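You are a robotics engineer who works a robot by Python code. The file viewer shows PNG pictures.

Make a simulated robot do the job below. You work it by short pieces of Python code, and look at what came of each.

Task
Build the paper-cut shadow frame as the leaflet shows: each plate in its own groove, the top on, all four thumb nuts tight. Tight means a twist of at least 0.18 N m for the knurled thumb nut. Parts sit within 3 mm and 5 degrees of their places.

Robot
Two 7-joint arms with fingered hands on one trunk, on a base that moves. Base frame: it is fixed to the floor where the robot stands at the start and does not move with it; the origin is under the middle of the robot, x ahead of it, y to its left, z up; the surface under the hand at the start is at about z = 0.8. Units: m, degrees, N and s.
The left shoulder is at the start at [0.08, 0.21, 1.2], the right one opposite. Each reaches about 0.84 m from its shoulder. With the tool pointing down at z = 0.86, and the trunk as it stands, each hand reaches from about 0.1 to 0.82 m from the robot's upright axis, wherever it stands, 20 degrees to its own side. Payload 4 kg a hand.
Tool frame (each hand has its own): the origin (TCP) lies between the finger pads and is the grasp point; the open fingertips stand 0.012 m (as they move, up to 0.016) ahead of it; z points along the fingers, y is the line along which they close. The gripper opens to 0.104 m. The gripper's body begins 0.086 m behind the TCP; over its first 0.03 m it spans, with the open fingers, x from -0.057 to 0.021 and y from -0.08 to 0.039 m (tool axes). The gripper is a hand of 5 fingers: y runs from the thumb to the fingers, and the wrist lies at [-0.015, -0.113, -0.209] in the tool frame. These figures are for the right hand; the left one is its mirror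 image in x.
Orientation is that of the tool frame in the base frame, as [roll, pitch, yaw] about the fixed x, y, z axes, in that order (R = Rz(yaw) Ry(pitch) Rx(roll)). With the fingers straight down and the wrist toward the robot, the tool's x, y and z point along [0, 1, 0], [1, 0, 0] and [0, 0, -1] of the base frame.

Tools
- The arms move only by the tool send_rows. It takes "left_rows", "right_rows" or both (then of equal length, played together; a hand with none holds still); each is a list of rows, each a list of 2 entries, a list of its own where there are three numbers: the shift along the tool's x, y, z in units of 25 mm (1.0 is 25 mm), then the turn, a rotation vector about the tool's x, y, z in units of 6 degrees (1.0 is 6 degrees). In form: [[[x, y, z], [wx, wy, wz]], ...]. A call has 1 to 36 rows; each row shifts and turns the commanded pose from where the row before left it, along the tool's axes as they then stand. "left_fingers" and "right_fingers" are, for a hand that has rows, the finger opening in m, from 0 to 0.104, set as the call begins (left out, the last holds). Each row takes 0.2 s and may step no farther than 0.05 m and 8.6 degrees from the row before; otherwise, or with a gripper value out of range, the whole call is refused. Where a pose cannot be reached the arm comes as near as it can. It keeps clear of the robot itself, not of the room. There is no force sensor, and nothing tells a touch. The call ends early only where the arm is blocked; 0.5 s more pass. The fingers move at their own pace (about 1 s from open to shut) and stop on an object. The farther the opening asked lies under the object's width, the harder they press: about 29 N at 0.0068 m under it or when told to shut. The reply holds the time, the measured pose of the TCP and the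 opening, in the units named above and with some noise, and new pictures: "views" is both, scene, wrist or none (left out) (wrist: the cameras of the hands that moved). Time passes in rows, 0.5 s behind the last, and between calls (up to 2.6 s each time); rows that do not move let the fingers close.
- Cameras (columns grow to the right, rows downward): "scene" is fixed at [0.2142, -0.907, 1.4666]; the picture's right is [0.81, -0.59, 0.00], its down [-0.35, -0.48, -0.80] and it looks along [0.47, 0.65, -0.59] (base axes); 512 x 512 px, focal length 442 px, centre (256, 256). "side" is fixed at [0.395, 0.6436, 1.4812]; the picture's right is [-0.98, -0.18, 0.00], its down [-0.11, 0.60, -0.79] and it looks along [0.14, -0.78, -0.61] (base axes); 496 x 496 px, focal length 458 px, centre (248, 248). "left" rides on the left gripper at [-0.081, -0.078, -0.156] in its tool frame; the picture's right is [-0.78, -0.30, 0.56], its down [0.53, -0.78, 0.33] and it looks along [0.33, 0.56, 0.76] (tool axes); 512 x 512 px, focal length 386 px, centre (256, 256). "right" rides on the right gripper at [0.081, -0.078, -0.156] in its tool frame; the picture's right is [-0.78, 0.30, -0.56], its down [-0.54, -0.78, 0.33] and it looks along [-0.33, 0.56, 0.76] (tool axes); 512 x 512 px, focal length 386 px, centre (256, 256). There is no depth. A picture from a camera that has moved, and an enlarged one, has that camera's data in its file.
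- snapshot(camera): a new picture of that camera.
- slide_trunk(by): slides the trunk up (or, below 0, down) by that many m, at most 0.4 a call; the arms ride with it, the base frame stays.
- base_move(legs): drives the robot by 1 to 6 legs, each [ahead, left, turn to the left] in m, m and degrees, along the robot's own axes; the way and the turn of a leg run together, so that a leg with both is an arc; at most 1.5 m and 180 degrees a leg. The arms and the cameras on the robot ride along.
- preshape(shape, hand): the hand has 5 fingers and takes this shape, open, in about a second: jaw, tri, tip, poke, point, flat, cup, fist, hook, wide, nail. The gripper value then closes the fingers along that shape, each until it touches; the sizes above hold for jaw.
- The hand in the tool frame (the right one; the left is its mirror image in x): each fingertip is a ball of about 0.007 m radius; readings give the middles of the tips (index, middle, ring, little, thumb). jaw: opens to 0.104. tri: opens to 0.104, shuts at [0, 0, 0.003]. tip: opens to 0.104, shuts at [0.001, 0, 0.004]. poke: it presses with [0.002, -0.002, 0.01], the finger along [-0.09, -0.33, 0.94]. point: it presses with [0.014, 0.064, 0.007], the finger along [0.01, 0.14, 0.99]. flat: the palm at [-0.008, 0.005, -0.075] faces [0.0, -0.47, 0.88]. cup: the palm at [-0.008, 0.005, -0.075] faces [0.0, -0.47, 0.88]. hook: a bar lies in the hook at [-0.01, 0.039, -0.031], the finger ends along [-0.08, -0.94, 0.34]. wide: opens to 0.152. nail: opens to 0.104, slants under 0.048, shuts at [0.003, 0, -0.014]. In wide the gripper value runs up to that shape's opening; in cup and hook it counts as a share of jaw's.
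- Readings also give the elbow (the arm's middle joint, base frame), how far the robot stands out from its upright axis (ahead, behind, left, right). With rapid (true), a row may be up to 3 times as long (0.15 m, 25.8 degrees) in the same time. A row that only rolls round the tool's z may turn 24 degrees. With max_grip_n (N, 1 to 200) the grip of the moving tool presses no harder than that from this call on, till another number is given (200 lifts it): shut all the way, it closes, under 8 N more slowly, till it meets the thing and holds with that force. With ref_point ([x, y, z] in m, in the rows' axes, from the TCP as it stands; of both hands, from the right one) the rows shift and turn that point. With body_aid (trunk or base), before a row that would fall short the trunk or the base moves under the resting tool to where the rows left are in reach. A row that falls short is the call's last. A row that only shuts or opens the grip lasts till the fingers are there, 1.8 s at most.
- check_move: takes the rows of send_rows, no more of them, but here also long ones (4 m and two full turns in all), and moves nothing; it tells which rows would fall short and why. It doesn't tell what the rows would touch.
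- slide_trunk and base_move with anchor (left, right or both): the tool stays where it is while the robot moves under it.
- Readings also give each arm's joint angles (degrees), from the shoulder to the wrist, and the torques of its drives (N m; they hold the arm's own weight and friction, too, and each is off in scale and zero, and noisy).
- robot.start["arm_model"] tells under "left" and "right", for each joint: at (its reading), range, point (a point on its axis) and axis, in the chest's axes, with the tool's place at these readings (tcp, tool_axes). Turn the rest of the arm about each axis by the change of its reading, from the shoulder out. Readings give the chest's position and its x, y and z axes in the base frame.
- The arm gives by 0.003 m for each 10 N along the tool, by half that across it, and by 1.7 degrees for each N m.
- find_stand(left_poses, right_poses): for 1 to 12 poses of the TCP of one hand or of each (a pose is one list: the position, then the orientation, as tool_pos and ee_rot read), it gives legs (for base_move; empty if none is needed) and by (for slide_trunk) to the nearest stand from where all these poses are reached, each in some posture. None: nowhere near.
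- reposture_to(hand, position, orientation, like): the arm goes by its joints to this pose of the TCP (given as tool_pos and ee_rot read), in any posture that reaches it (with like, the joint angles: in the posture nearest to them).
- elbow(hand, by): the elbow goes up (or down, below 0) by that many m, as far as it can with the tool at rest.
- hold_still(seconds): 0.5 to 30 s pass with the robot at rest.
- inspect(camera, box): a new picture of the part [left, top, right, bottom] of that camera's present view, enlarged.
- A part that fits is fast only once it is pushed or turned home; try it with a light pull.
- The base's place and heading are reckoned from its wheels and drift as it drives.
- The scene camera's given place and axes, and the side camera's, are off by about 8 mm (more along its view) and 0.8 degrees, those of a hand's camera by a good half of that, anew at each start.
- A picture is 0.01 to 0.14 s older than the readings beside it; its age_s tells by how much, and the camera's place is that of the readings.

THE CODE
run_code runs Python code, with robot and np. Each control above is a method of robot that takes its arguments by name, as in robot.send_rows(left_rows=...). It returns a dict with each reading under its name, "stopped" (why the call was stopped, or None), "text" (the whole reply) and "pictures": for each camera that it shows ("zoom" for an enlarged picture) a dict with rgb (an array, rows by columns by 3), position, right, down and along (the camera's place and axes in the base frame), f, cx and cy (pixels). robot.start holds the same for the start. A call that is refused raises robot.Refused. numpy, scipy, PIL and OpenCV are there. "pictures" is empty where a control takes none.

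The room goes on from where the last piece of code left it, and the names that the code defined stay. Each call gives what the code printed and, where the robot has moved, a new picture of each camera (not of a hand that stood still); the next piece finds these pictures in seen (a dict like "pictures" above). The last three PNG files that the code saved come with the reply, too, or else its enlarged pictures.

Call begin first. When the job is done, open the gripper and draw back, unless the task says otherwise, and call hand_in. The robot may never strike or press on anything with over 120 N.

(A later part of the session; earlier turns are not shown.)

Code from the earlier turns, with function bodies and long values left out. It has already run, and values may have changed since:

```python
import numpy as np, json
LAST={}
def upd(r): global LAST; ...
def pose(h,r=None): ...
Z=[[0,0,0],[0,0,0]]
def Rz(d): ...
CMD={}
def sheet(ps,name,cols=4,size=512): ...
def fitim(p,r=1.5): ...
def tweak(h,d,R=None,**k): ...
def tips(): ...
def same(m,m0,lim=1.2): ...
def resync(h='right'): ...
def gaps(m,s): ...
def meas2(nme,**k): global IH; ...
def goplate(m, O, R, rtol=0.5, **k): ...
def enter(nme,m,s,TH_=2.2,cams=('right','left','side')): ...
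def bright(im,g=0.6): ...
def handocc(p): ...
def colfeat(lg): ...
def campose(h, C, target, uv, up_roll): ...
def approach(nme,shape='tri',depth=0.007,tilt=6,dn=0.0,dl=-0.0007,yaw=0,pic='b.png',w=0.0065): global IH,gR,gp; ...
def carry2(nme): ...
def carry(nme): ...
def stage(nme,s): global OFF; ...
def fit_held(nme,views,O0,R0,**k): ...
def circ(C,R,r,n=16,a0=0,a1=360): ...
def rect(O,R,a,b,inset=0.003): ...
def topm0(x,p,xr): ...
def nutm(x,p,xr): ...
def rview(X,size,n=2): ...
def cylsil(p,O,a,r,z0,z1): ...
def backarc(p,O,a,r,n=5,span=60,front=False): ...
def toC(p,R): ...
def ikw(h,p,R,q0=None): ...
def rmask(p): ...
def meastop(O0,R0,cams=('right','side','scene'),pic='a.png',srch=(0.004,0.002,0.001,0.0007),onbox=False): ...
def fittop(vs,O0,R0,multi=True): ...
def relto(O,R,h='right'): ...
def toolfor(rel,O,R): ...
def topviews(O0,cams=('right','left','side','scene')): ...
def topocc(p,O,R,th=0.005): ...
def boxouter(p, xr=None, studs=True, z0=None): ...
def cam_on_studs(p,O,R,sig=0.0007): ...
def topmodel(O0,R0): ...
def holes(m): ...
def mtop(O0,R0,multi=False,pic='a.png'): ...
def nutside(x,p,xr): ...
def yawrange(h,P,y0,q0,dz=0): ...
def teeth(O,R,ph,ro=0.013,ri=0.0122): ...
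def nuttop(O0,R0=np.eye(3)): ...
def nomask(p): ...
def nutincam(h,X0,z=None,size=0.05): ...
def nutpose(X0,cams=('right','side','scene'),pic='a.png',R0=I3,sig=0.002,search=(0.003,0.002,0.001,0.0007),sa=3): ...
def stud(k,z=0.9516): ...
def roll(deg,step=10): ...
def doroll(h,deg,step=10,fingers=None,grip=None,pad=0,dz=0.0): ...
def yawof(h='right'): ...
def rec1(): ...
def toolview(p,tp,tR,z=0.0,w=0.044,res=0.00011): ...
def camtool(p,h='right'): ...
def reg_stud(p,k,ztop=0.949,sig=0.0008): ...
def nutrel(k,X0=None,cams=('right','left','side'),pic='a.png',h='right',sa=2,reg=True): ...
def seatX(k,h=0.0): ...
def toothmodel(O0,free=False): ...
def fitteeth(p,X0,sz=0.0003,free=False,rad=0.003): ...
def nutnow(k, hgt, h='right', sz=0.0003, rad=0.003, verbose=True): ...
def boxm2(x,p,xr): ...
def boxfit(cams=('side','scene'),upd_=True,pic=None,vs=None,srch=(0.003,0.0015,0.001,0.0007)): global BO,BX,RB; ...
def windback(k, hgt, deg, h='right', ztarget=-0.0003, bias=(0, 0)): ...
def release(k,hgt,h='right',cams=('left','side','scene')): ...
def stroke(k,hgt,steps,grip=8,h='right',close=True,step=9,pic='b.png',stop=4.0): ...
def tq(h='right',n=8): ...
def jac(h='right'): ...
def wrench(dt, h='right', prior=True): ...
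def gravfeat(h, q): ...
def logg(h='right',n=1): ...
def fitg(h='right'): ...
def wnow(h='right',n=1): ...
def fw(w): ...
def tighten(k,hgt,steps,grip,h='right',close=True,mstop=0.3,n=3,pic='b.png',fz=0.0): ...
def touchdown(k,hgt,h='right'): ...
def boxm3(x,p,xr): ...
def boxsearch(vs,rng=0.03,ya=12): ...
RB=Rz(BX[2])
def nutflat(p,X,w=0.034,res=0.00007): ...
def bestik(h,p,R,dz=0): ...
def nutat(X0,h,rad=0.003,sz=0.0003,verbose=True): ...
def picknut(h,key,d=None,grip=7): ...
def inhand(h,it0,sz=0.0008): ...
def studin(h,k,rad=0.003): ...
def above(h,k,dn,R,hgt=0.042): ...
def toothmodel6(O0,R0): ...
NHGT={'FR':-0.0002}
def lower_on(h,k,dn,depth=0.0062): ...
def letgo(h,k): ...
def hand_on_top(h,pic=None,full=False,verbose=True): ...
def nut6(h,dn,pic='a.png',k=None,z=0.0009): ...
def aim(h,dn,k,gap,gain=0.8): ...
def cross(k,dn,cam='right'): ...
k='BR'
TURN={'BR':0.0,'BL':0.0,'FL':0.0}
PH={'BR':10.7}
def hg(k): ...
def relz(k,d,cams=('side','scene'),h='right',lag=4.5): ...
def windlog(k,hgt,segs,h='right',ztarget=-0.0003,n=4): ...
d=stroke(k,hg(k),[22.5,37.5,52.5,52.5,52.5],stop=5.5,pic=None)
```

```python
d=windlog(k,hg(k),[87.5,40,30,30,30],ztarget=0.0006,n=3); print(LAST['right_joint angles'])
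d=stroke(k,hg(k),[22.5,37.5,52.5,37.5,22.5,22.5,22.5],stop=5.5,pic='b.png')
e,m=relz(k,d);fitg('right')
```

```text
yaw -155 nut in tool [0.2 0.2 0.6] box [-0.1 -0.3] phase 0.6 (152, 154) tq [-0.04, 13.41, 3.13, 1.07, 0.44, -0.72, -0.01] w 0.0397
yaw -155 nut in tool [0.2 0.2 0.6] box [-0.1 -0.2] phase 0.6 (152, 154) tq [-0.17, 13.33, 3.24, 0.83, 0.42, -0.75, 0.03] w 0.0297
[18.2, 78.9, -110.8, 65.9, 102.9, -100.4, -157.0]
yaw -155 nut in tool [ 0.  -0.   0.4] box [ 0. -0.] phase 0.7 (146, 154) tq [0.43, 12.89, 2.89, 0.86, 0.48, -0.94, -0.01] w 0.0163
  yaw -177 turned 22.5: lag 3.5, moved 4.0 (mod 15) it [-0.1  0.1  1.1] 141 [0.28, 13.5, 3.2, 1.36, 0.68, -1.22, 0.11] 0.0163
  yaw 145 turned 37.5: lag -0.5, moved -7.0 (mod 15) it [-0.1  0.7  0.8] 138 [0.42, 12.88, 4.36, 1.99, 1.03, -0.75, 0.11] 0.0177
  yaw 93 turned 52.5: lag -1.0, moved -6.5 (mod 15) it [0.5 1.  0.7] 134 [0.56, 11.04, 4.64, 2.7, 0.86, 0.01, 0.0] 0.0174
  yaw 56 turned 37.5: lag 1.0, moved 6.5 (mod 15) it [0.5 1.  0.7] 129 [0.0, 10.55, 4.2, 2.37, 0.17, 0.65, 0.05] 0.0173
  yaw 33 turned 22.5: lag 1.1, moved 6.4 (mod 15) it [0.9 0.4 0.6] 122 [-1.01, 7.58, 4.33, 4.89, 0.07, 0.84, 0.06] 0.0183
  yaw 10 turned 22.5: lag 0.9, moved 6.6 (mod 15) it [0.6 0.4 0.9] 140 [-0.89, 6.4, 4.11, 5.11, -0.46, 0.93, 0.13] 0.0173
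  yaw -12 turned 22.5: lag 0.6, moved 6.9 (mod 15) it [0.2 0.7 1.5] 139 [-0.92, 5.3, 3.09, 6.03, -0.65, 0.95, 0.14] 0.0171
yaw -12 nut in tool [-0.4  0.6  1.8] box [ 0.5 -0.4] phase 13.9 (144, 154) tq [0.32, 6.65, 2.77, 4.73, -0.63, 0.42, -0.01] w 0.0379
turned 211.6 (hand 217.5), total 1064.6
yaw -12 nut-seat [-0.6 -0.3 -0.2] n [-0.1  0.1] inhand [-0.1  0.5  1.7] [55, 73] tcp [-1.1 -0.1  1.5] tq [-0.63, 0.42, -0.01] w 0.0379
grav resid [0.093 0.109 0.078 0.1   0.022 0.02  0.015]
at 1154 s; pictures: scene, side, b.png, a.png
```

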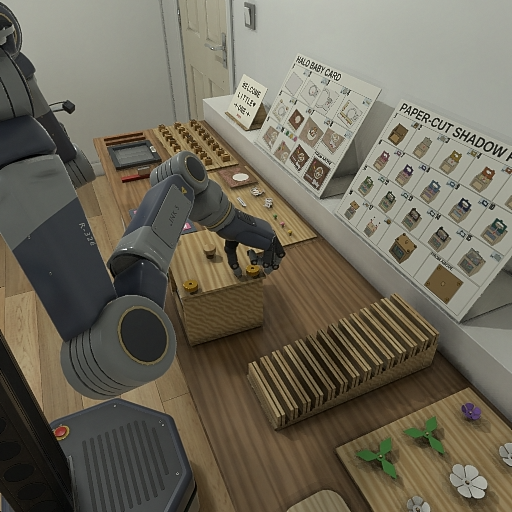

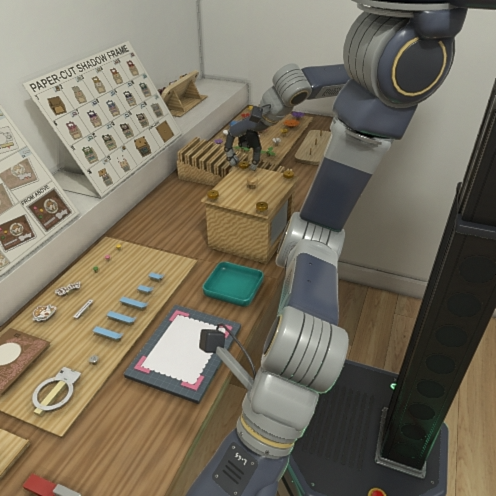

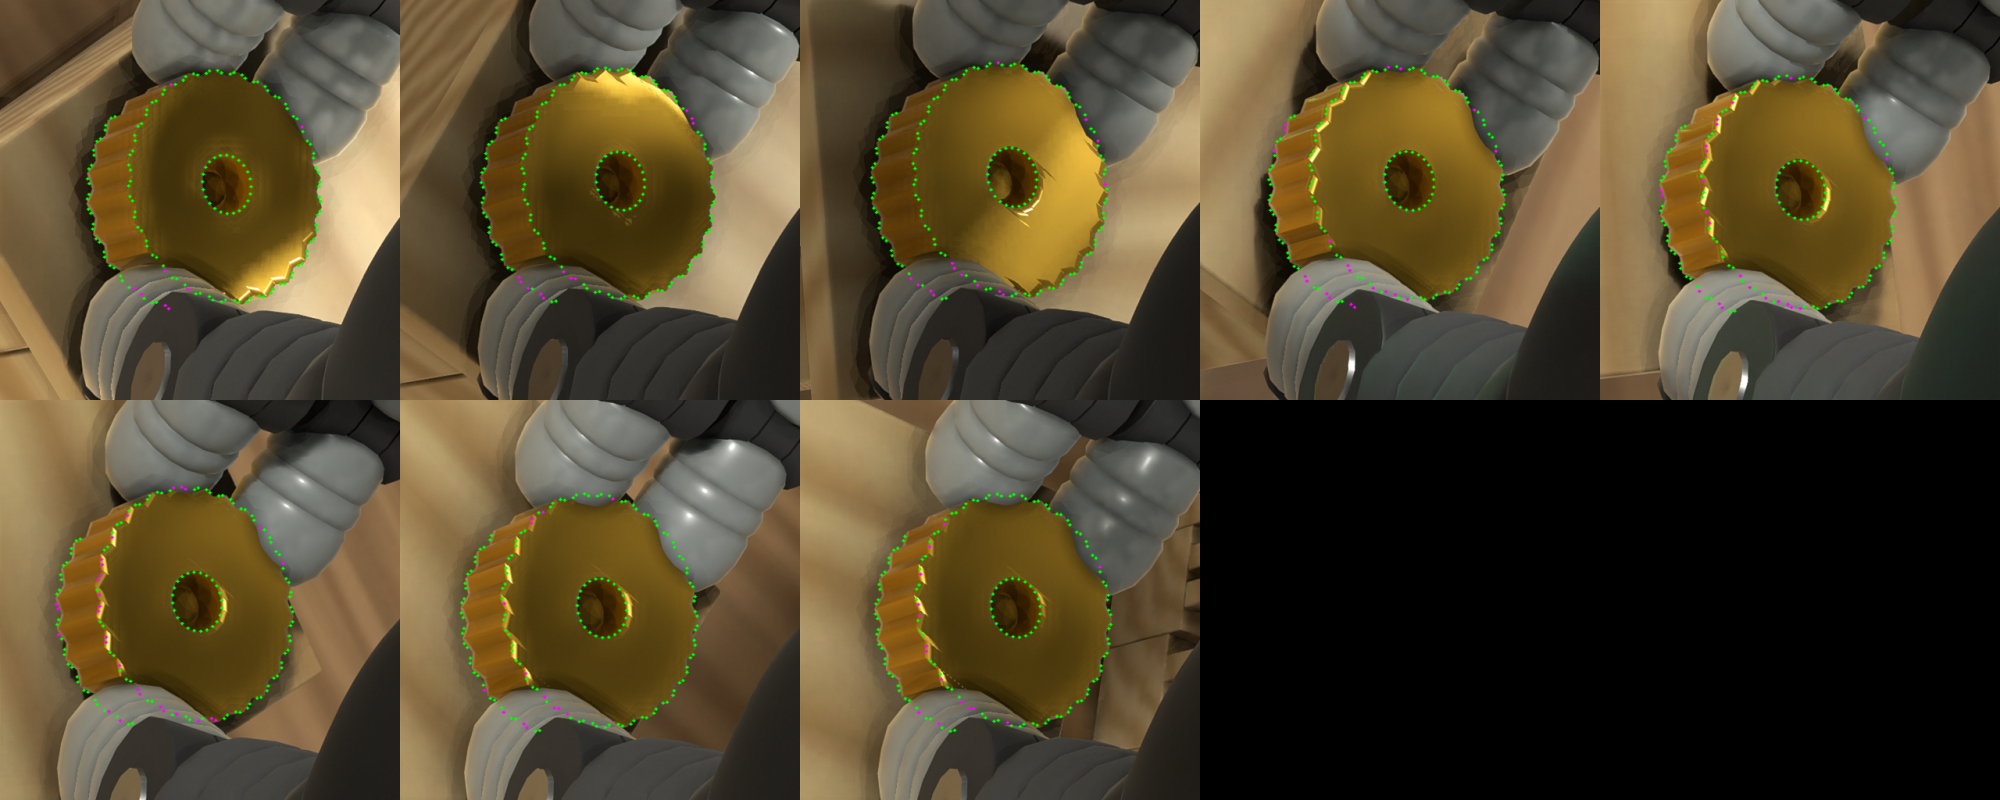

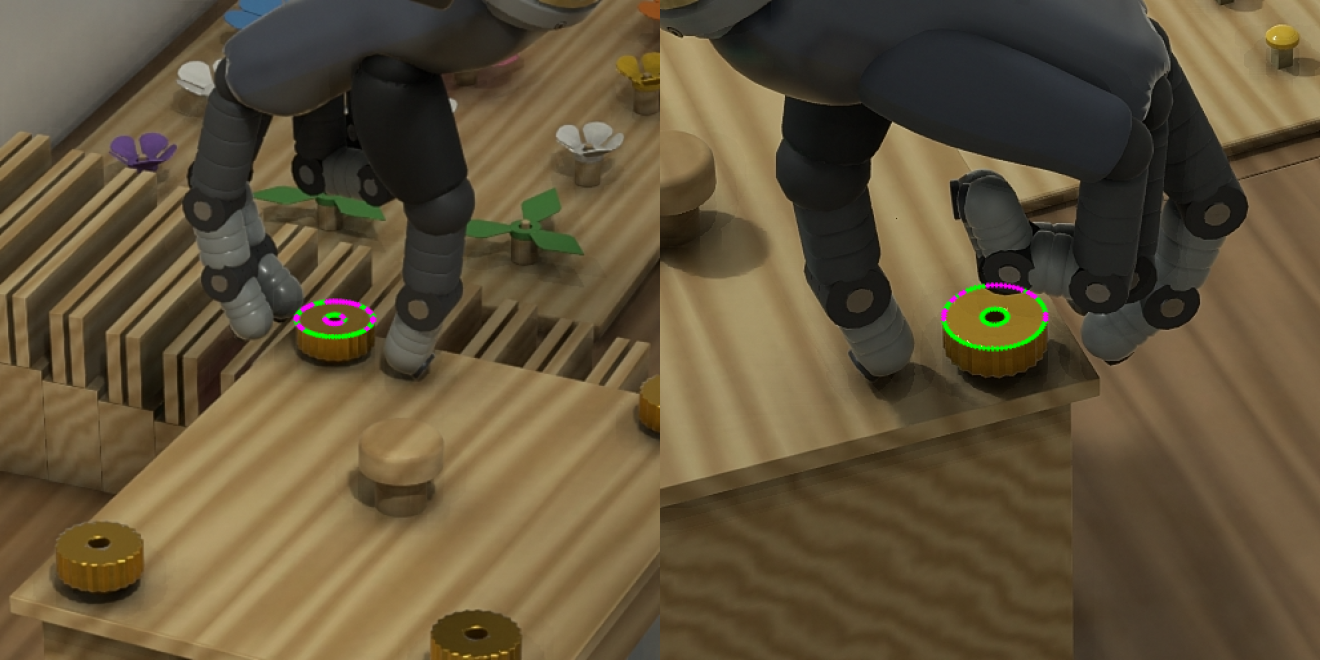

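```python
def tighten(k,hgt,steps,grip,h='right',close=True,mstop=0.3,n=3,pic='b.png',stall=3.0,maxoff=0.0025,maxF=6.5):
    if close: upd(robot.send_rows(**{h+'_rows':[Z]*5,h+'_fingers':0.0,'max_grip_n':grip}))
    d=nutnow(k,hgt,h,verbose=False);ph=d['ph'];ims=[fitim(d['p'])];w=wnow(h,3);it0=d['it'].copy();X0=d['X'].copy()
    print('  start yaw %.0f ph %.1f'%(yawof(h),ph),np.round(d['it']*1e3,1),fw(w),LAST[h+'_gripper_width']);tot=0;mv_=0;log=[];why='end'
    for i,a in enumerate(steps):
        doroll(h,a,5,grip=grip)
        tot+=a;w1=wnow(h,1);w=wnow(h,n)
        d=nutnow(k,hgt,h,verbose=False);ims.append(fitim(d['p']))
        moved=(ph-d['ph']+(15-a)/2)%15-(15-a)/2;ph=d['ph'];mv_+=moved
        Mz=w[5]-(d['it'][0]*w[1]-d['it'][1]*w[0])
        print('  yaw %.0f hand %.1f nut %.1f (+%.1f)'%(yawof(h),tot,mv_,moved),np.round(d['it']*1e3,1),d['info'][0],fw(w),'Mz %.2f'%Mz,'dX',np.round((d['X']-X0)@RB*1e3,1)[:2],LAST[h+'_gripper_width']);log.append((tot,mv_,Mz))
        if len(log)>1 and (log[-1][2]+log[-2][2])/2>mstop: why='torque';break
        if i>=2 and moved<stall*a/10: why='stall';break
        if np.linalg.norm((d['it']-it0)[:2])>maxoff: why='off';break
        if np.hypot(w[0],w[1])>maxF: why='force';break
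    print(why)
    if pic: sheet(ims,pic,min(len(ims),6),330)
    d['w']=w;d['tot']=tot;d['moved']=mv_;d['log']=log;return d
def relt(k,d,cams=('side','scene'),h='right'):
    upd(robot.send_rows(**{h+'_rows':[Z]*2,h+'_fingers':0.040}))
    e=nutnow(k,-0.0002,h)
    exp=d['moved']; dl=((PH[k]-e['ph'])-exp+7.5)%15-7.5
    TURN[k]+=exp+dl;PH[k]=e['ph'];print('turned %.1f (hand %.1f), total %.1f'%(exp+dl,d['tot'],TURN[k]),'free',fw(wnow(h,4)))
    m=nutrel(k,seatX(k,-0.0002),cams=cams,reg=False,sa=0.3,h=h);NHGT[k]=-0.0002
    return e,m
d=windlog(k,-0.0002,[112.5,30,30,30],ztarget=0.0009,n=3); print(LAST['right_joint angles']);fitg('right')
d=tighten(k,-0.0002,[10]*9,8,stall=5)
```

```text
yaw -170 nut in tool [-0.3  0.8  4.1] box [-0.8  0.2] phase 13.9 (152, 154) tq [-0.09, 13.63, 3.63, 0.9, 0.55, -0.66, 0.0] w 0.0379
yaw -170 nut in tool [0.2 0.2 1.2] box [-0.1 -0.2] phase 13.9 (149, 154) tq [-0.18, 13.55, 3.34, 0.8, 0.54, -0.61, -0.01] w 0.0324
[21.3, 78.1, -109.1, 64.3, 107.7, -98.6, -147.3]
grav resid [0.102 0.126 0.084 0.096 0.023 0.024 0.017]
  start yaw -170 ph 13.9 [0.  0.1 1.5] F [-0.3 -0.5 -0.1] M [-0.01  0.   -0.02] 0.0192
  yaw -180 hand 10.0 nut 7.0 (+7.0) [-0.2 -0.1  1.1] 144 F [-0.1  0.   0.7] M [-0.02 -0.03  0.03] Mz 0.03 dX [-0.1  0.2] 0.019
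  yaw 171 hand 20.0 nut 18.7 (+11.7) [-0.3  0.   1.7] 140 F [-0.1  0.9 -0.8] M [-0.    0.01  0.02] Mz 0.02 dX [-0.1  0.5] 0.0191
  yaw 161 hand 30.0 nut 25.3 (+6.7) [-0.4  0.1  1. ] 137 F [ 0.3 -1.2 -1.2] M [-0.01  0.02  0.03] Mz 0.03 dX [1.5 0.2] 0.0189
  yaw 151 hand 40.0 nut 35.5 (+10.1) [-0.3 -0.2  1.2] 145 F [ 0.2  0.3 -0.9] M [ 0.01 -0.    0.02] Mz 0.02 dX [ 0.9 -0.1] 0.018
  yaw 140 hand 50.0 nut 43.7 (+8.2) [-0.3 -0.2  0.7] 145 F [0.6 0.  0.4] M [-0.    0.02  0.03] Mz 0.02 dX [ 1. -0.] 0.018
  yaw 131 hand 60.0 nut 51.1 (+7.5) [-0.5  0.5  1.3] 142 F [ 0.6 -1.2  0.2] M [-0.01 -0.    0.07] Mz 0.07 dX [1.5 1.1] 0.0178
  yaw 121 hand 70.0 nut 59.4 (+8.3) [-0.5  0.1  0.4] 142 F [0.9 0.3 1.1] M [-0.    0.01  0.09] Mz 0.09 dX [1.2 0.4] 0.0177
  yaw 110 hand 80.0 nut 67.4 (+8.0) [-1.   0.5  1.2] 136 F [ 0.2 -0.3  0.6] M [-0.   -0.01  0.09] Mz 0.09 dX [1.3 1. ] 0.0176
  yaw 101 hand 90.0 nut 74.8 (+7.4) [-0.7  0.4  0.5] 137 F [-2.2  0.1  1.5] M [-0.    0.02  0.09] Mz 0.08 dX [1.2 0.7] 0.0176
end
at 1182 s; pictures: scene, right, side, b.png
```

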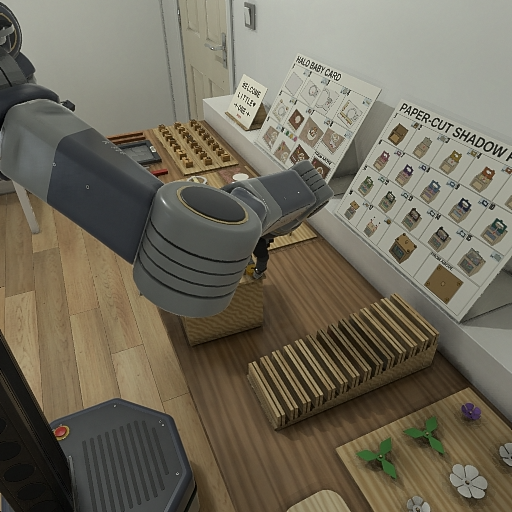

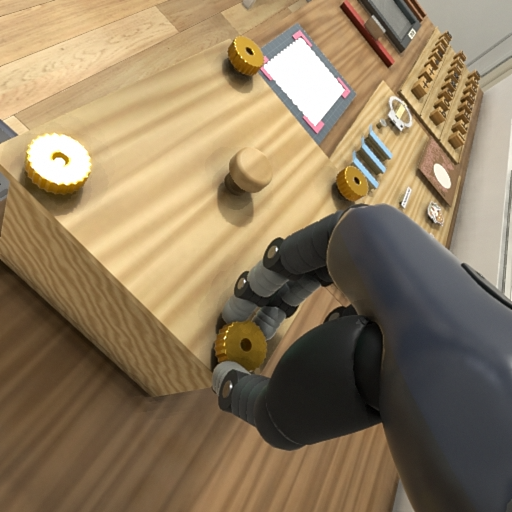

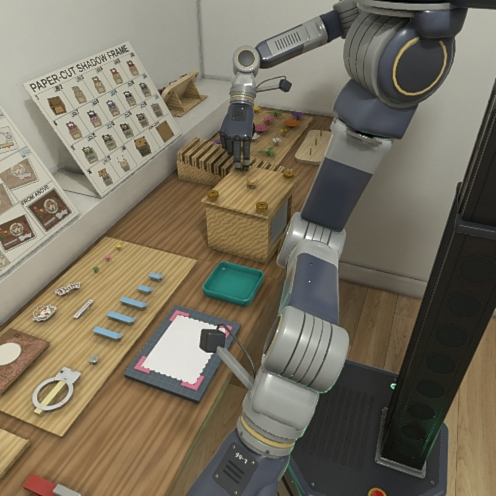

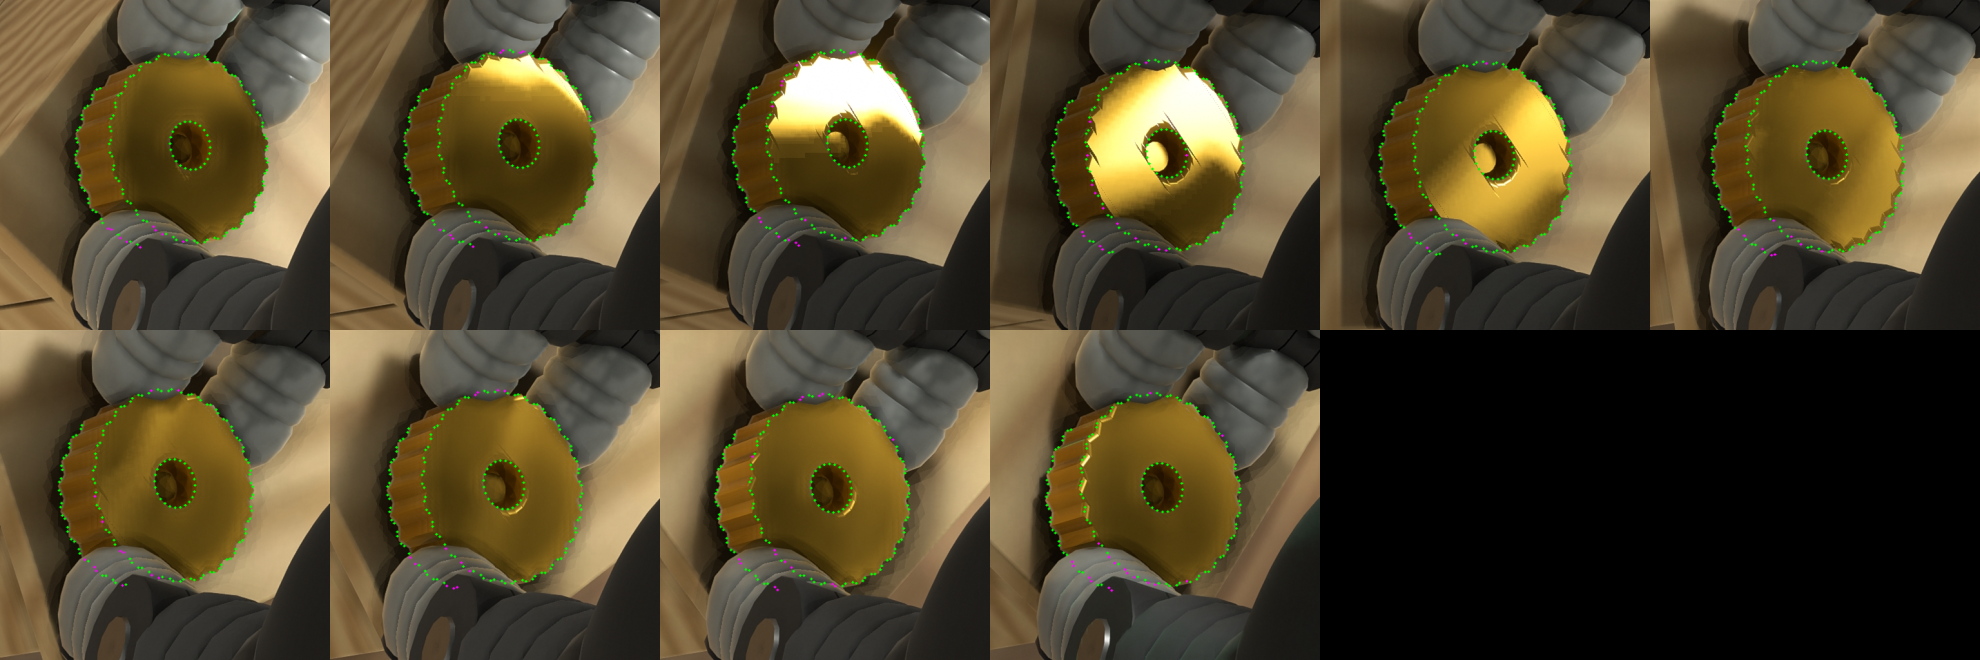

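```python
e,m=relt(k,d)
d=windlog(k,-0.0002,[28,28,28],ztarget=0.0008,n=3);fitg('right')
touchdown(k,-0.0002)
```

```text
yaw 101 nut in tool [-0.6  0.5  0.7] box [0.4 0.7] phase 14.7 (152, 154) tq [-0.04, 10.92, 4.42, 2.29, 0.85, 0.19, -0.01] w 0.0404
turned 74.2 (hand 90.0), total 1138.8 free F [0.  0.2 0.1] M [-0.02 -0.01 -0.03]
yaw 101 nut-seat [-0.7 -0.5  0.1] n [-0.1 -0. ] inhand [-0.8 -0.3  0.3] [31, 74] tcp [-1.5 -0.5  0.4] tq [0.86, 0.24, -0.01] w 0.0404
yaw -176 nut in tool [ 0.3 -0.1  2.7] box [ 0.1 -0.3] phase 14.4 (151, 154) tq [-0.15, 13.6, 3.24, 0.81, 0.59, -0.63, 0.0] w 0.0404
yaw -176 nut in tool [0.2 0.2 1. ] box [-0.2 -0.2] phase 14.5 (151, 154) tq [0.33, 13.09, 3.6, 1.0, 0.55, -0.53, 0.05] w 0.0362
grav resid [0.105 0.132 0.082 0.1   0.023 0.024 0.018]
[0.2 0.2 1. ] F [ 0.1 -0.1  0.3] M [-0.   -0.01  0.02]
[0.  0.4 0.4] F [0.1 0.1 0.3] M [ 0.01 -0.01 -0.01]
[-0.6 -0.3  0.4] F [0.1 0.4 1.4] M [ 0.01  0.02 -0.05]
at 1194 s; pictures: scene, right, side, a.png
```

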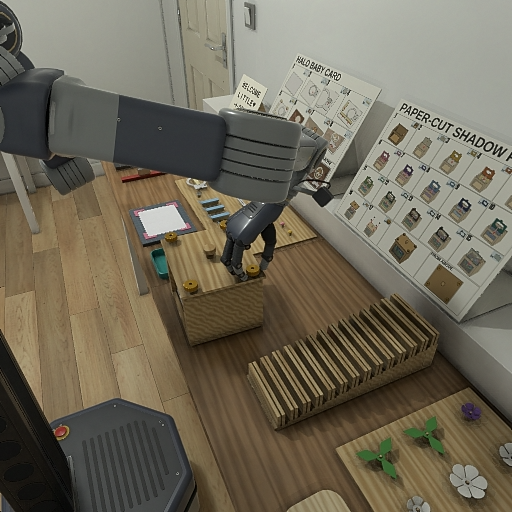

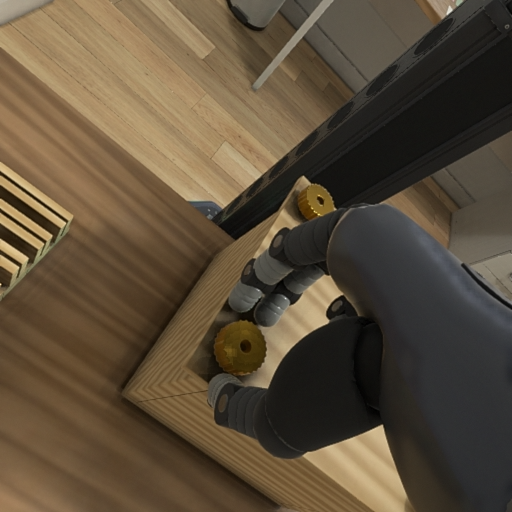

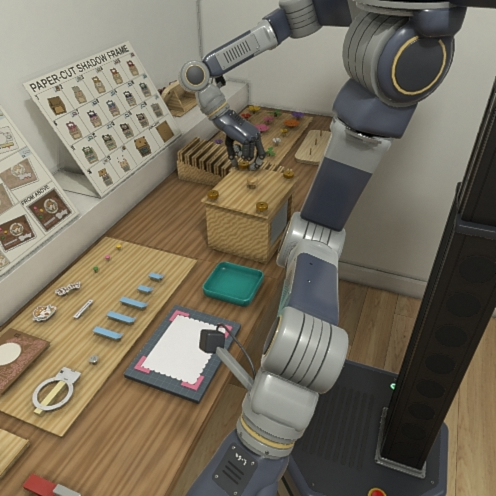

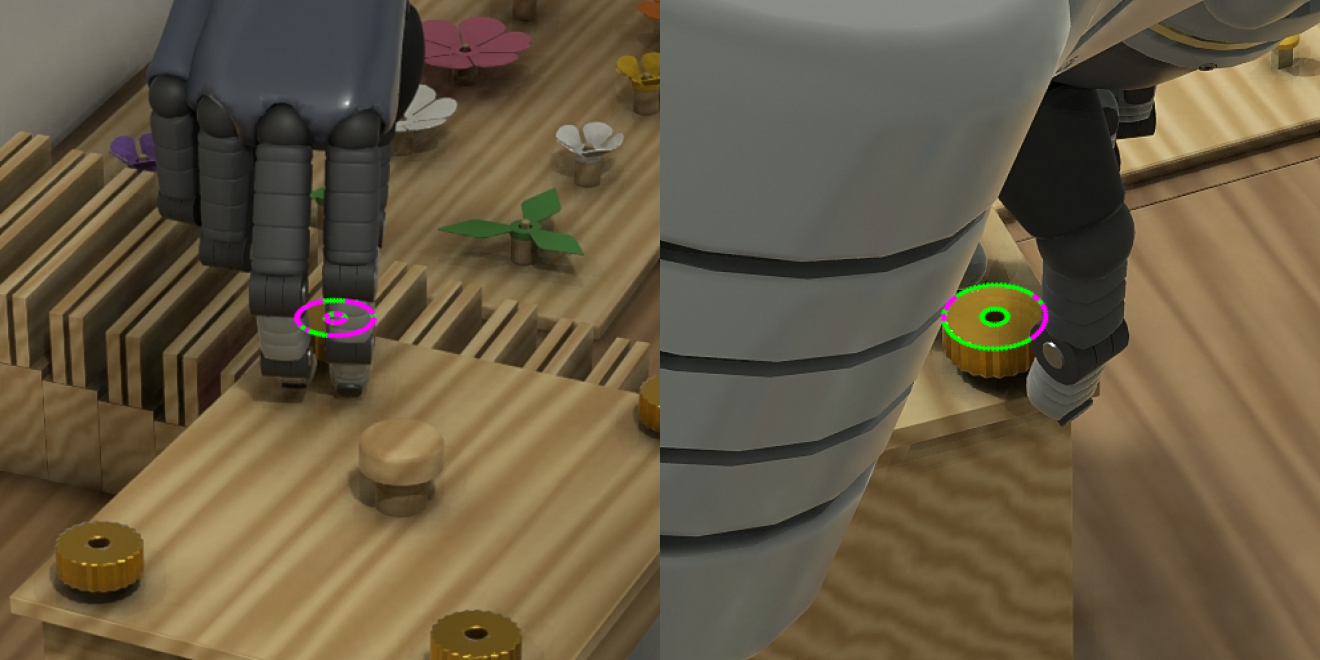

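```python
d=tighten(k,-0.0002,[10]*7,18,stall=3,mstop=0.28,n=4)
```

```text
start yaw -176 ph 14.5 [-0.9 -1.4  0.5] F [-0.6 -2.7  2.3] M [-0.    0.01  0.02] 0.0135
  yaw 175 hand 10.0 nut 0.1 (+0.1) [-3.2 -2.   1. ] 118 F [-1.7 -3.1  2. ] M [ 0.   -0.    0.07] Mz 0.07 dX [1.9 0.9] 0.0128
  yaw 165 hand 20.0 nut -0.0 (+-0.1) [-4.3 -1.4  0.1] 121 F [-4.2 -1.8  1.4] M [ 0.01 -0.01  0.06] Mz 0.06 dX [2.7 0. ] 0.0131
off
at 1202 s; pictures: scene, right, side, b.png
```

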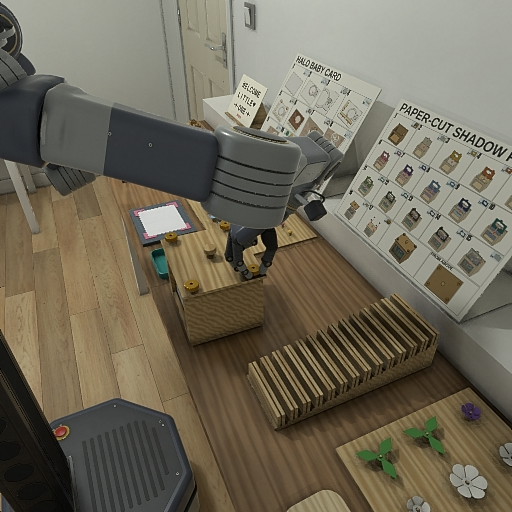

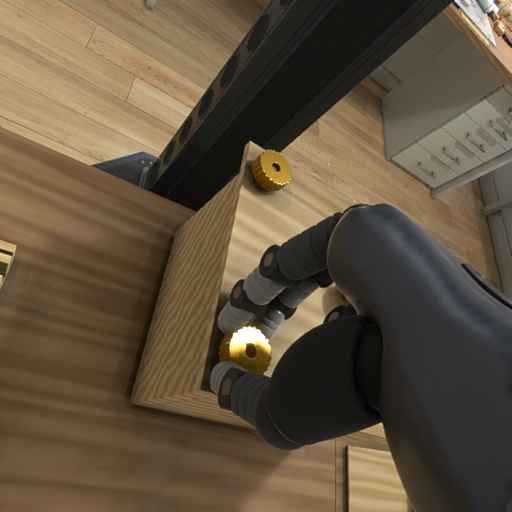

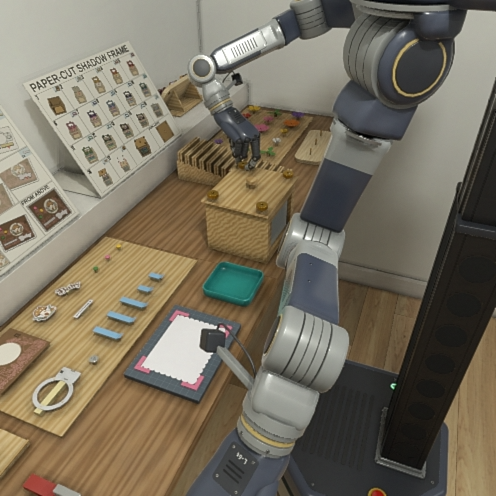

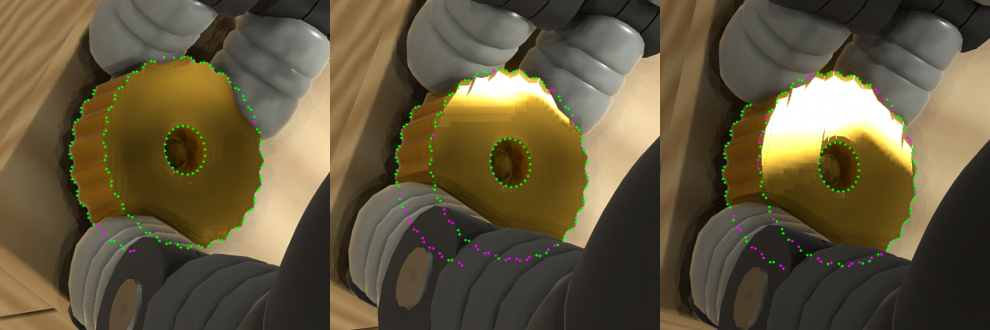

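```python
print(LAST['right_fingertips'])
m0=nutrel(k,seatX(k,-0.0002),cams=('side','scene'),reg=False,sa=0.3,pic='b.png')
d['moved']=0
e,m=relt(k,d)
print(LAST['right_fingertips'])
x=boxfit(upd_=False)
```

```text
[[0.0094, 0.0094, 0.0042], [-0.0093, 0.0141, 0.0036], [-0.025, -0.0049, -0.0652], [-0.0371, -0.0056, -0.0702], [0.0013, -0.0183, 0.0026]]
yaw 165 nut-seat [ 0.6 -0.1  0. ] n [0.1 0.1] inhand [-3.9 -1.6  0. ] [59, 72] tcp [-1.7 -3.6  0. ] tq [1.0, 0.67, -0.15] w 0.0131
yaw 164 nut in tool [-1.7 -1.7  0.2] box [2.  1.3] phase 14.5 (145, 154) tq [-0.21, 13.36, 3.65, 0.62, 0.44, -0.29, -0.05] w 0.0414
turned 0.2 (hand 20.0), total 1139.0 free F [ 0.1 -1.2  1.7] M [-0.03 -0.02 -0.04]
yaw 164 nut-seat [ 0.8 -0.  -0. ] n [-0.1  0.1] inhand [-1.9 -2.9  0.5] [61, 89] tcp [-2.4 -1.3  0.5] tq [0.46, -0.19, -0.08] w 0.0405
[[0.0096, 0.0265, 0.0044], [-0.0096, 0.0266, 0.0039], [-0.0255, -0.0072, -0.0565], [-0.0365, -0.0077, -0.0617], [0.0001, -0.0281, 0.0026]]
box shift [ 0.3 -0.6] yaw 0.03 [(65, 100), (89, 100)] [0.06 0.13 0.05]
at 1205 s; pictures: scene, right, side, b.png, a.png
```

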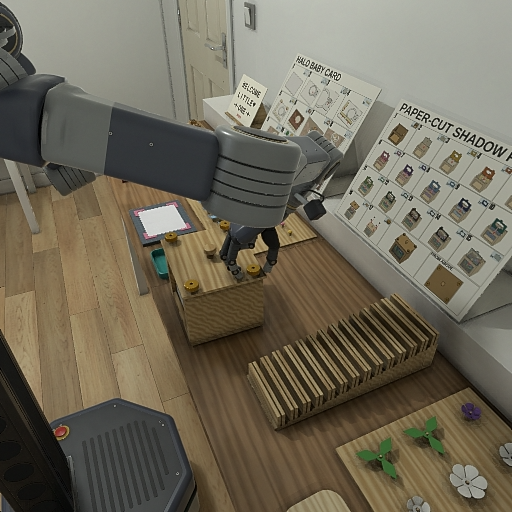

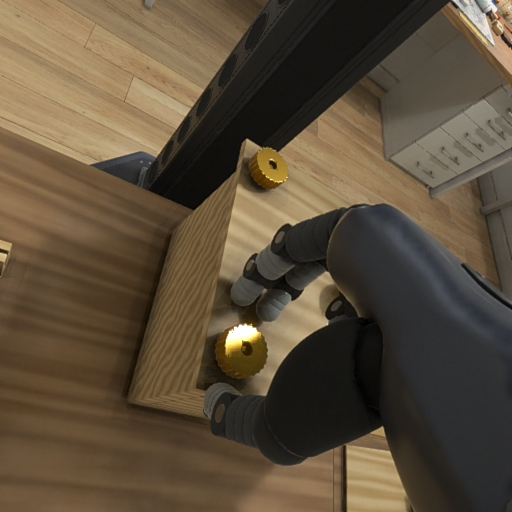

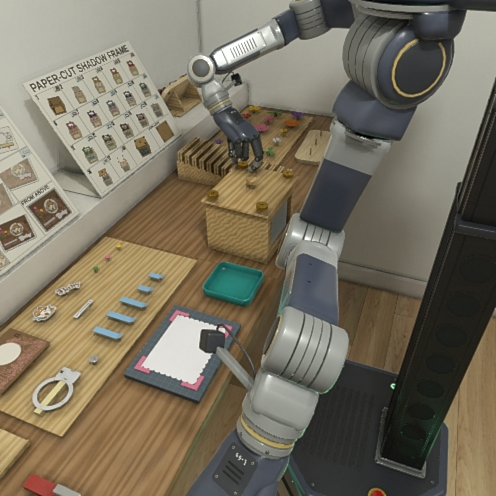

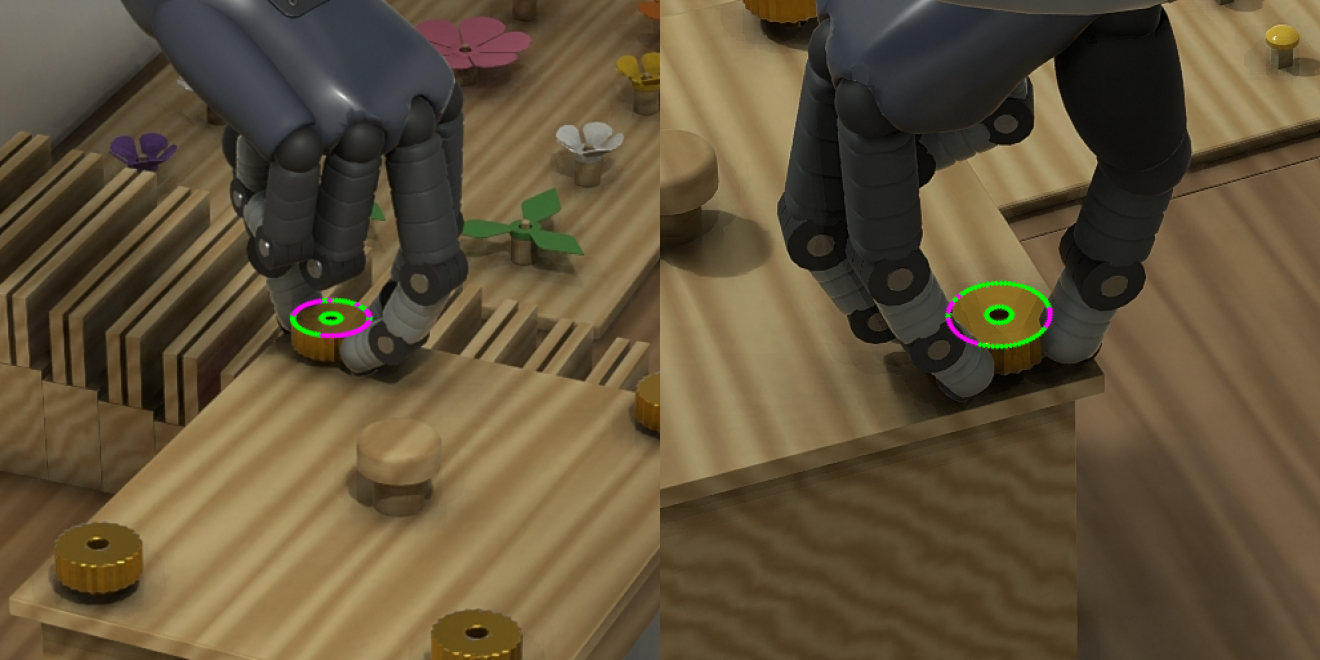

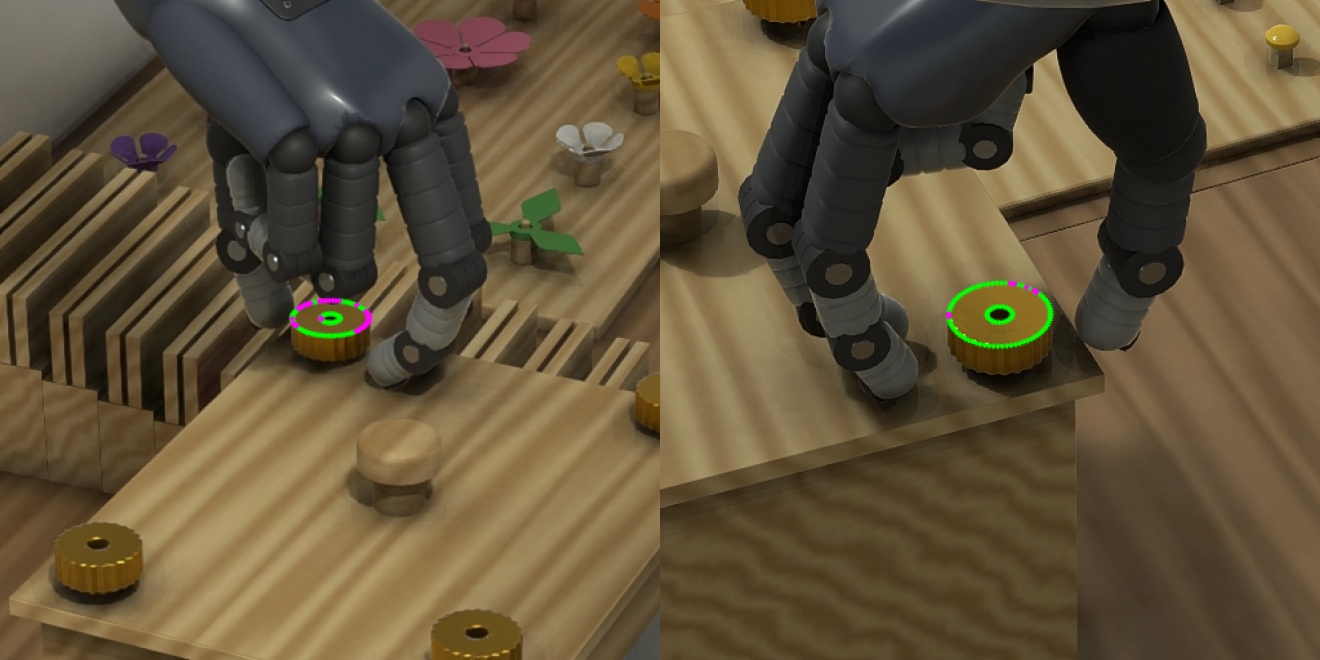

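```python
def centre(k,tx=0.0008,ty=0.0,tz=0.0008,h='right',n=3,tol=0.00035,hgt=-0.0002,fingers=0.032):
    for i in range(n):
        d=nutnow(k,hgt,h,verbose=False);er=d['it']-np.array([tx,ty,tz])
        print('   centre',np.round(d['it']*1e3,1))
        if i>0 and np.abs(er[:2]).max()<tol and abs(er[2])<0.0005: break
        if i==n-1: break
        tweak(h,pose(h)[1]@er*0.8,step=0.002,fingers=fingers,pad=0)
    return d
def tighten2(k,steps,grip,h='right',close=True,mstop=0.3,n=3,pic='b.png',stall=2.0,tx=0.0005,gain=0.6,maxoff=0.0022,maxF=5.0,hgt=-0.0002,nst=3):
    if close: upd(robot.send_rows(**{h+'_rows':[Z]*5,h+'_fingers':0.0,'max_grip_n':grip}))
    d=nutnow(k,hgt,h,verbose=False);ph=d['ph'];ims=[fitim(d['p'])];w=wnow(h,3);X0=d['X'].copy()
    tp=lambda: np.round(np.array(LAST[h+'_fingertips'])[[0,1,4]]*1e3,1).tolist()
    print('  start yaw %.0f ph %.1f'%(yawof(h),ph),np.round(d['it']*1e3,1),fw(w),tp());tot=0;mv_=0;log=[];why='end'
    for i,a in enumerate(steps):
        sx=float(np.clip((d['it'][0]-tx)*gain,-0.0006,0.0006))
        if abs(w[0])>3 and sx*w[0]>0: sx=0
        sh=np.array([sx,0,0]);nr=int(np.ceil(a/5));p,R=CMD[h]
        r=upd(robot.send_rows(**{h+'_rows':[[list(sh/nr/0.025),[0,0,a/nr/6]] for j in range(nr)],'max_grip_n':grip}));CMD[h]=(p+R@sh,R@Rz(a))
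        tot+=a;w1=wnow(h,1);w=wnow(h,n)
        d=nutnow(k,hgt,h,verbose=False);ims.append(fitim(d['p']))
        moved=(ph-d['ph']+(15-a)/2)%15-(15-a)/2;ph=d['ph'];mv_+=moved
        Mz=w[5]-(d['it'][0]*w[1]-d['it'][1]*w[0])
        print('  y%.0f h%.0f nut %.1f (+%.1f)'%(yawof(h),tot,mv_,moved),np.round(d['it']*1e3,1),'F',np.round(w[:3],1),'Mz %.2f (%.2f)'%(Mz,w1[5]),'dX',np.round((d['X']-X0)@RB*1e3,1)[:2],tp());log.append((tot,mv_,Mz))
        if len(log)>1 and (log[-1][2]+log[-2][2])/2>mstop: why='torque';break
        if i>=nst and moved<stall*a/10: why='stall';break
        if abs(d['it'][0])>maxoff or abs(d['it'][1])>0.003: why='off';break
        if np.hypot(w[0],w[1])>maxF: why='force';break
    print(why)
    if pic: sheet(ims,pic,min(len(ims),6),330)
    d['w']=w;d['tot']=tot;d['moved']=mv_;d['log']=log;return d
doroll('right',-10,10,fingers=0.04,dz=-0.001)
d=centre(k,0.0008,-0.0004,0.0008,n=4)
print(fw(wnow('right',3)))
d=tighten2(k,[5,5,7.5,7.5,7.5,7.5,7.5,7.5],13,nst=4)
```

```text
centre [-1.  -1.2  0.3]
   centre [ 0.1 -0.8  0.3]
   centre [ 0.9 -0.6  1.4]
   centre [ 0.8 -0.5  1.3]
F [-0.1 -0.   0. ] M [-0.    0.   -0.01]
  start yaw 174 ph 14.6 [ 0.7 -0.6  1.2] F [ 0.4 -1.1 -0.5] M [0. 0. 0.] [[8.8, 13.1, 4.3], [-9.8, 12.6, 4.8], [0.1, -19.2, 3.3]]
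  y170 h5 nut 0.2 (+0.2) [-0.1 -0.3  1.6] F [-0.2 -0.5 -1.5] Mz 0.05 (0.10) dX [0.5 0.2] [[8.8, 13.1, 4.3], [-7.7, 13.9, 3.5], [-1.0, -19.5, 2.7]]
  y165 h10 nut 0.7 (+0.5) [-0.3 -0.6  1.3] F [-2.8 -0.3 -0.8] Mz 0.02 (0.01) dX [0.3 0.1] [[8.8, 13.1, 4.3], [-7.7, 13.9, 3.5], [-1.0, -19.5, 2.7]]
  y157 h18 nut 2.0 (+1.3) [-1.  -1.   1.2] F [-2.8 -0.1 -1.4] Mz 0.15 (0.24) dX [0.1 0.2] [[8.7, 12.0, 3.2], [-9.1, 13.9, 4.1], [-0.6, -19.1, 2.9]]
  y150 h25 nut 7.7 (+5.7) [ 0.3 -0.5  0.9] F [-4.4 -0.4 -0.4] Mz 0.16 (0.16) dX [ 0.3 -0.4] [[9.1, 12.5, 4.1], [-9.4, 12.2, 3.4], [0.8, -18.6, 3.1]]
  y142 h32 nut 11.4 (+3.7) [ 0.2 -0.8  0.4] F [-2.6  0.7 -1.5] Mz 0.17 (0.21) dX [ 0.7 -0.3] [[10.6, 12.8, 4.1], [-10.7, 13.5, 4.0], [0.1, -18.1, 2.8]]
  y135 h40 nut 16.6 (+5.2) [ 0.4 -1.1  1.1] F [-3.6  1.4 -0.7] Mz 0.16 (0.21) dX [0.1 0.6] [[10.6, 12.8, 4.1], [-9.2, 13.2, 4.2], [-0.4, -19.2, 3.4]]
  y127 h48 nut 20.2 (+3.6) [-0.4 -1.   1.4] F [-3.4  0.1  0.7] Mz 0.13 (0.09) dX [0.5 0.5] [[8.5, 12.2, 3.9], [-9.2, 13.2, 4.2], [-1.1, -19.6, 3.1]]
  y120 h55 nut 27.5 (+7.4) [-0.1 -1.2  1. ] F [-2.9 -0.1 -0.8] Mz 0.22 (0.27) dX [0.6 0.6] [[8.5, 12.2, 3.9], [-9.2, 13.2, 4.2], [0.9, -18.4, 2.8]]
end
at 1225 s; pictures: scene, right, side, b.png
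```

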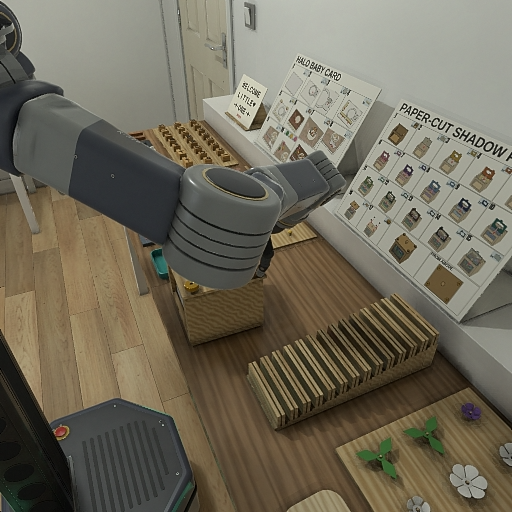

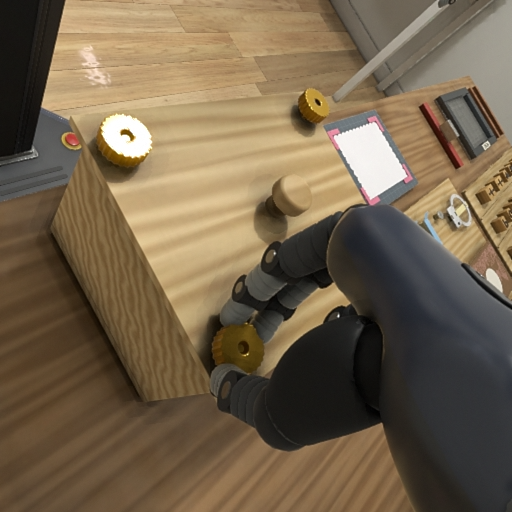

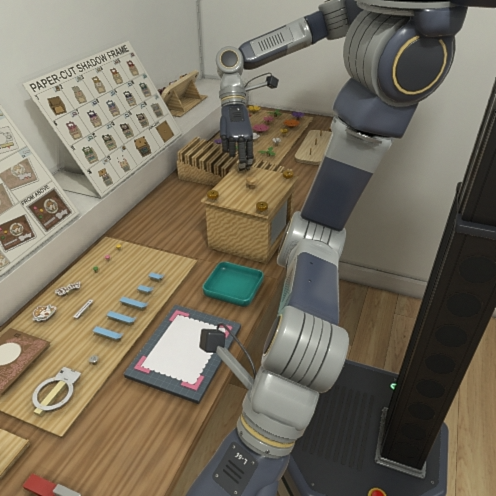

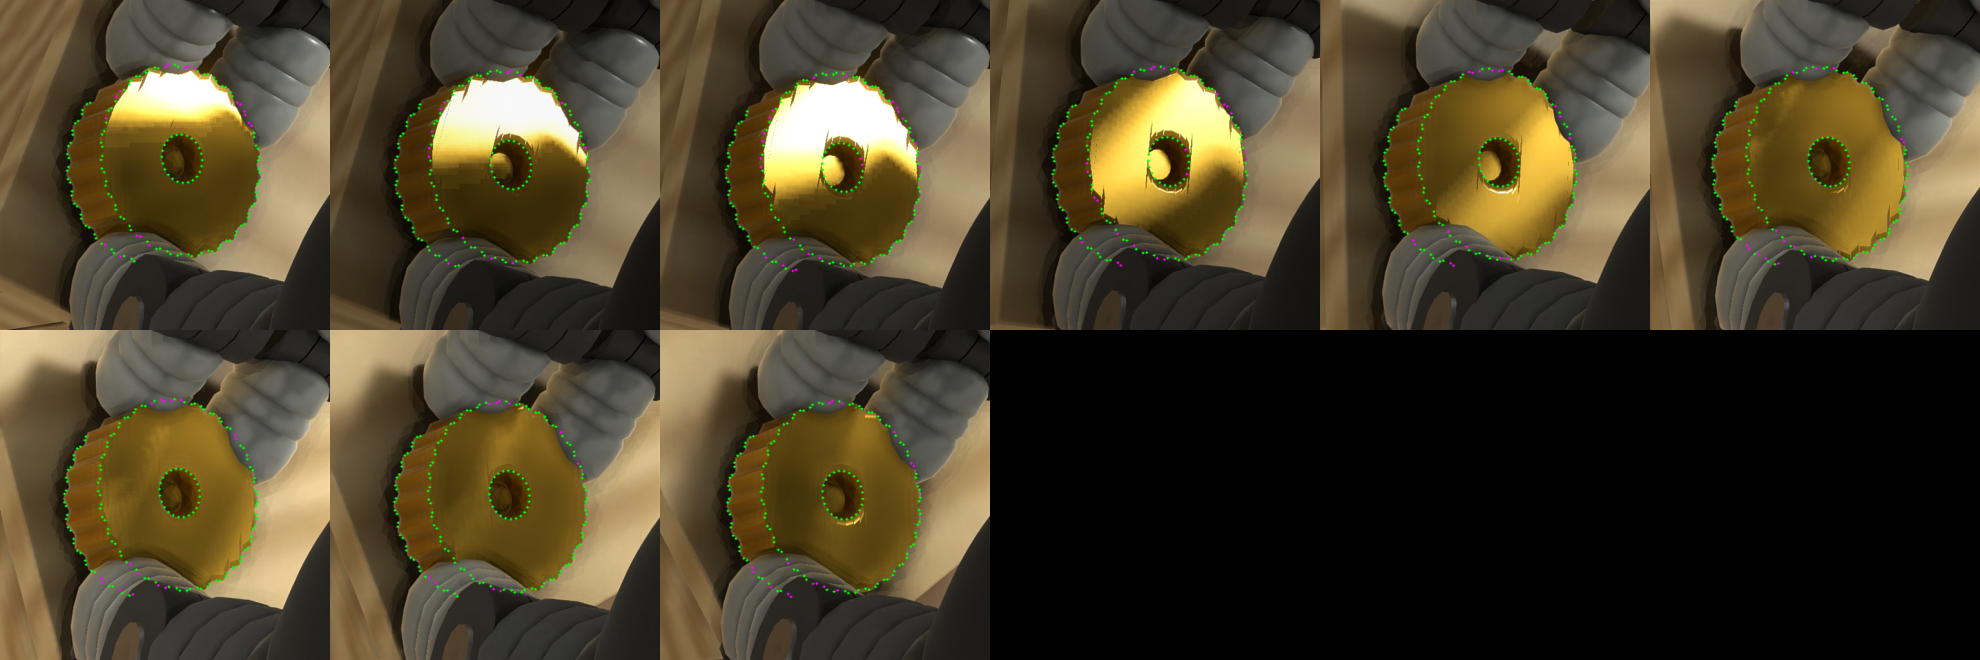

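```python
mv1=d['moved'];t1=d['tot']
d=tighten2(k,[7.5]*6,15,close=False,nst=1,tx=0.0002,mstop=0.29,n=4)
```

```text
start yaw 120 ph 1.9 [-0.1 -1.2  1. ] F [-2.9 -0.2 -0.6] M [-0.01 -0.01  0.19] [[8.5, 12.2, 3.9], [-9.2, 13.2, 4.2], [0.9, -18.4, 2.8]]
  y113 h8 nut 4.6 (+4.6) [-1.  -1.   1.1] F [-4.   0.6 -0.4] Mz 0.20 (0.17) dX [0.1 0.2] [[8.5, 12.2, 3.9], [-9.2, 13.2, 4.2], [-0.5, -18.6, 3.1]]
  y105 h15 nut 9.9 (+5.3) [-1.  -1.2  1.2] F [-3.8  1.4 -1.3] Mz 0.25 (0.22) dX [0.6 0.6] [[8.5, 12.2, 3.9], [-9.2, 13.2, 4.2], [-0.5, -18.6, 3.1]]
  y97 h22 nut 15.1 (+5.2) [ 1.  -1.3  1.4] F [-0.2  0.7 -1.2] Mz 0.21 (0.30) dX [ 0.5 -0.6] [[8.9, 13.2, 3.9], [-8.5, 12.2, 3.0], [1.1, -18.7, 3.4]]
  y90 h30 nut 15.2 (+0.1) [ 0.6 -1.1  1.4] F [2.8 1.  0.3] Mz 0.19 (0.19) dX [ 1.2 -0.3] [[8.9, 13.2, 3.9], [-8.5, 12.2, 3.0], [-1.2, -18.7, 2.5]]
stall
at 1236 s; pictures: scene, right, side, b.png
```

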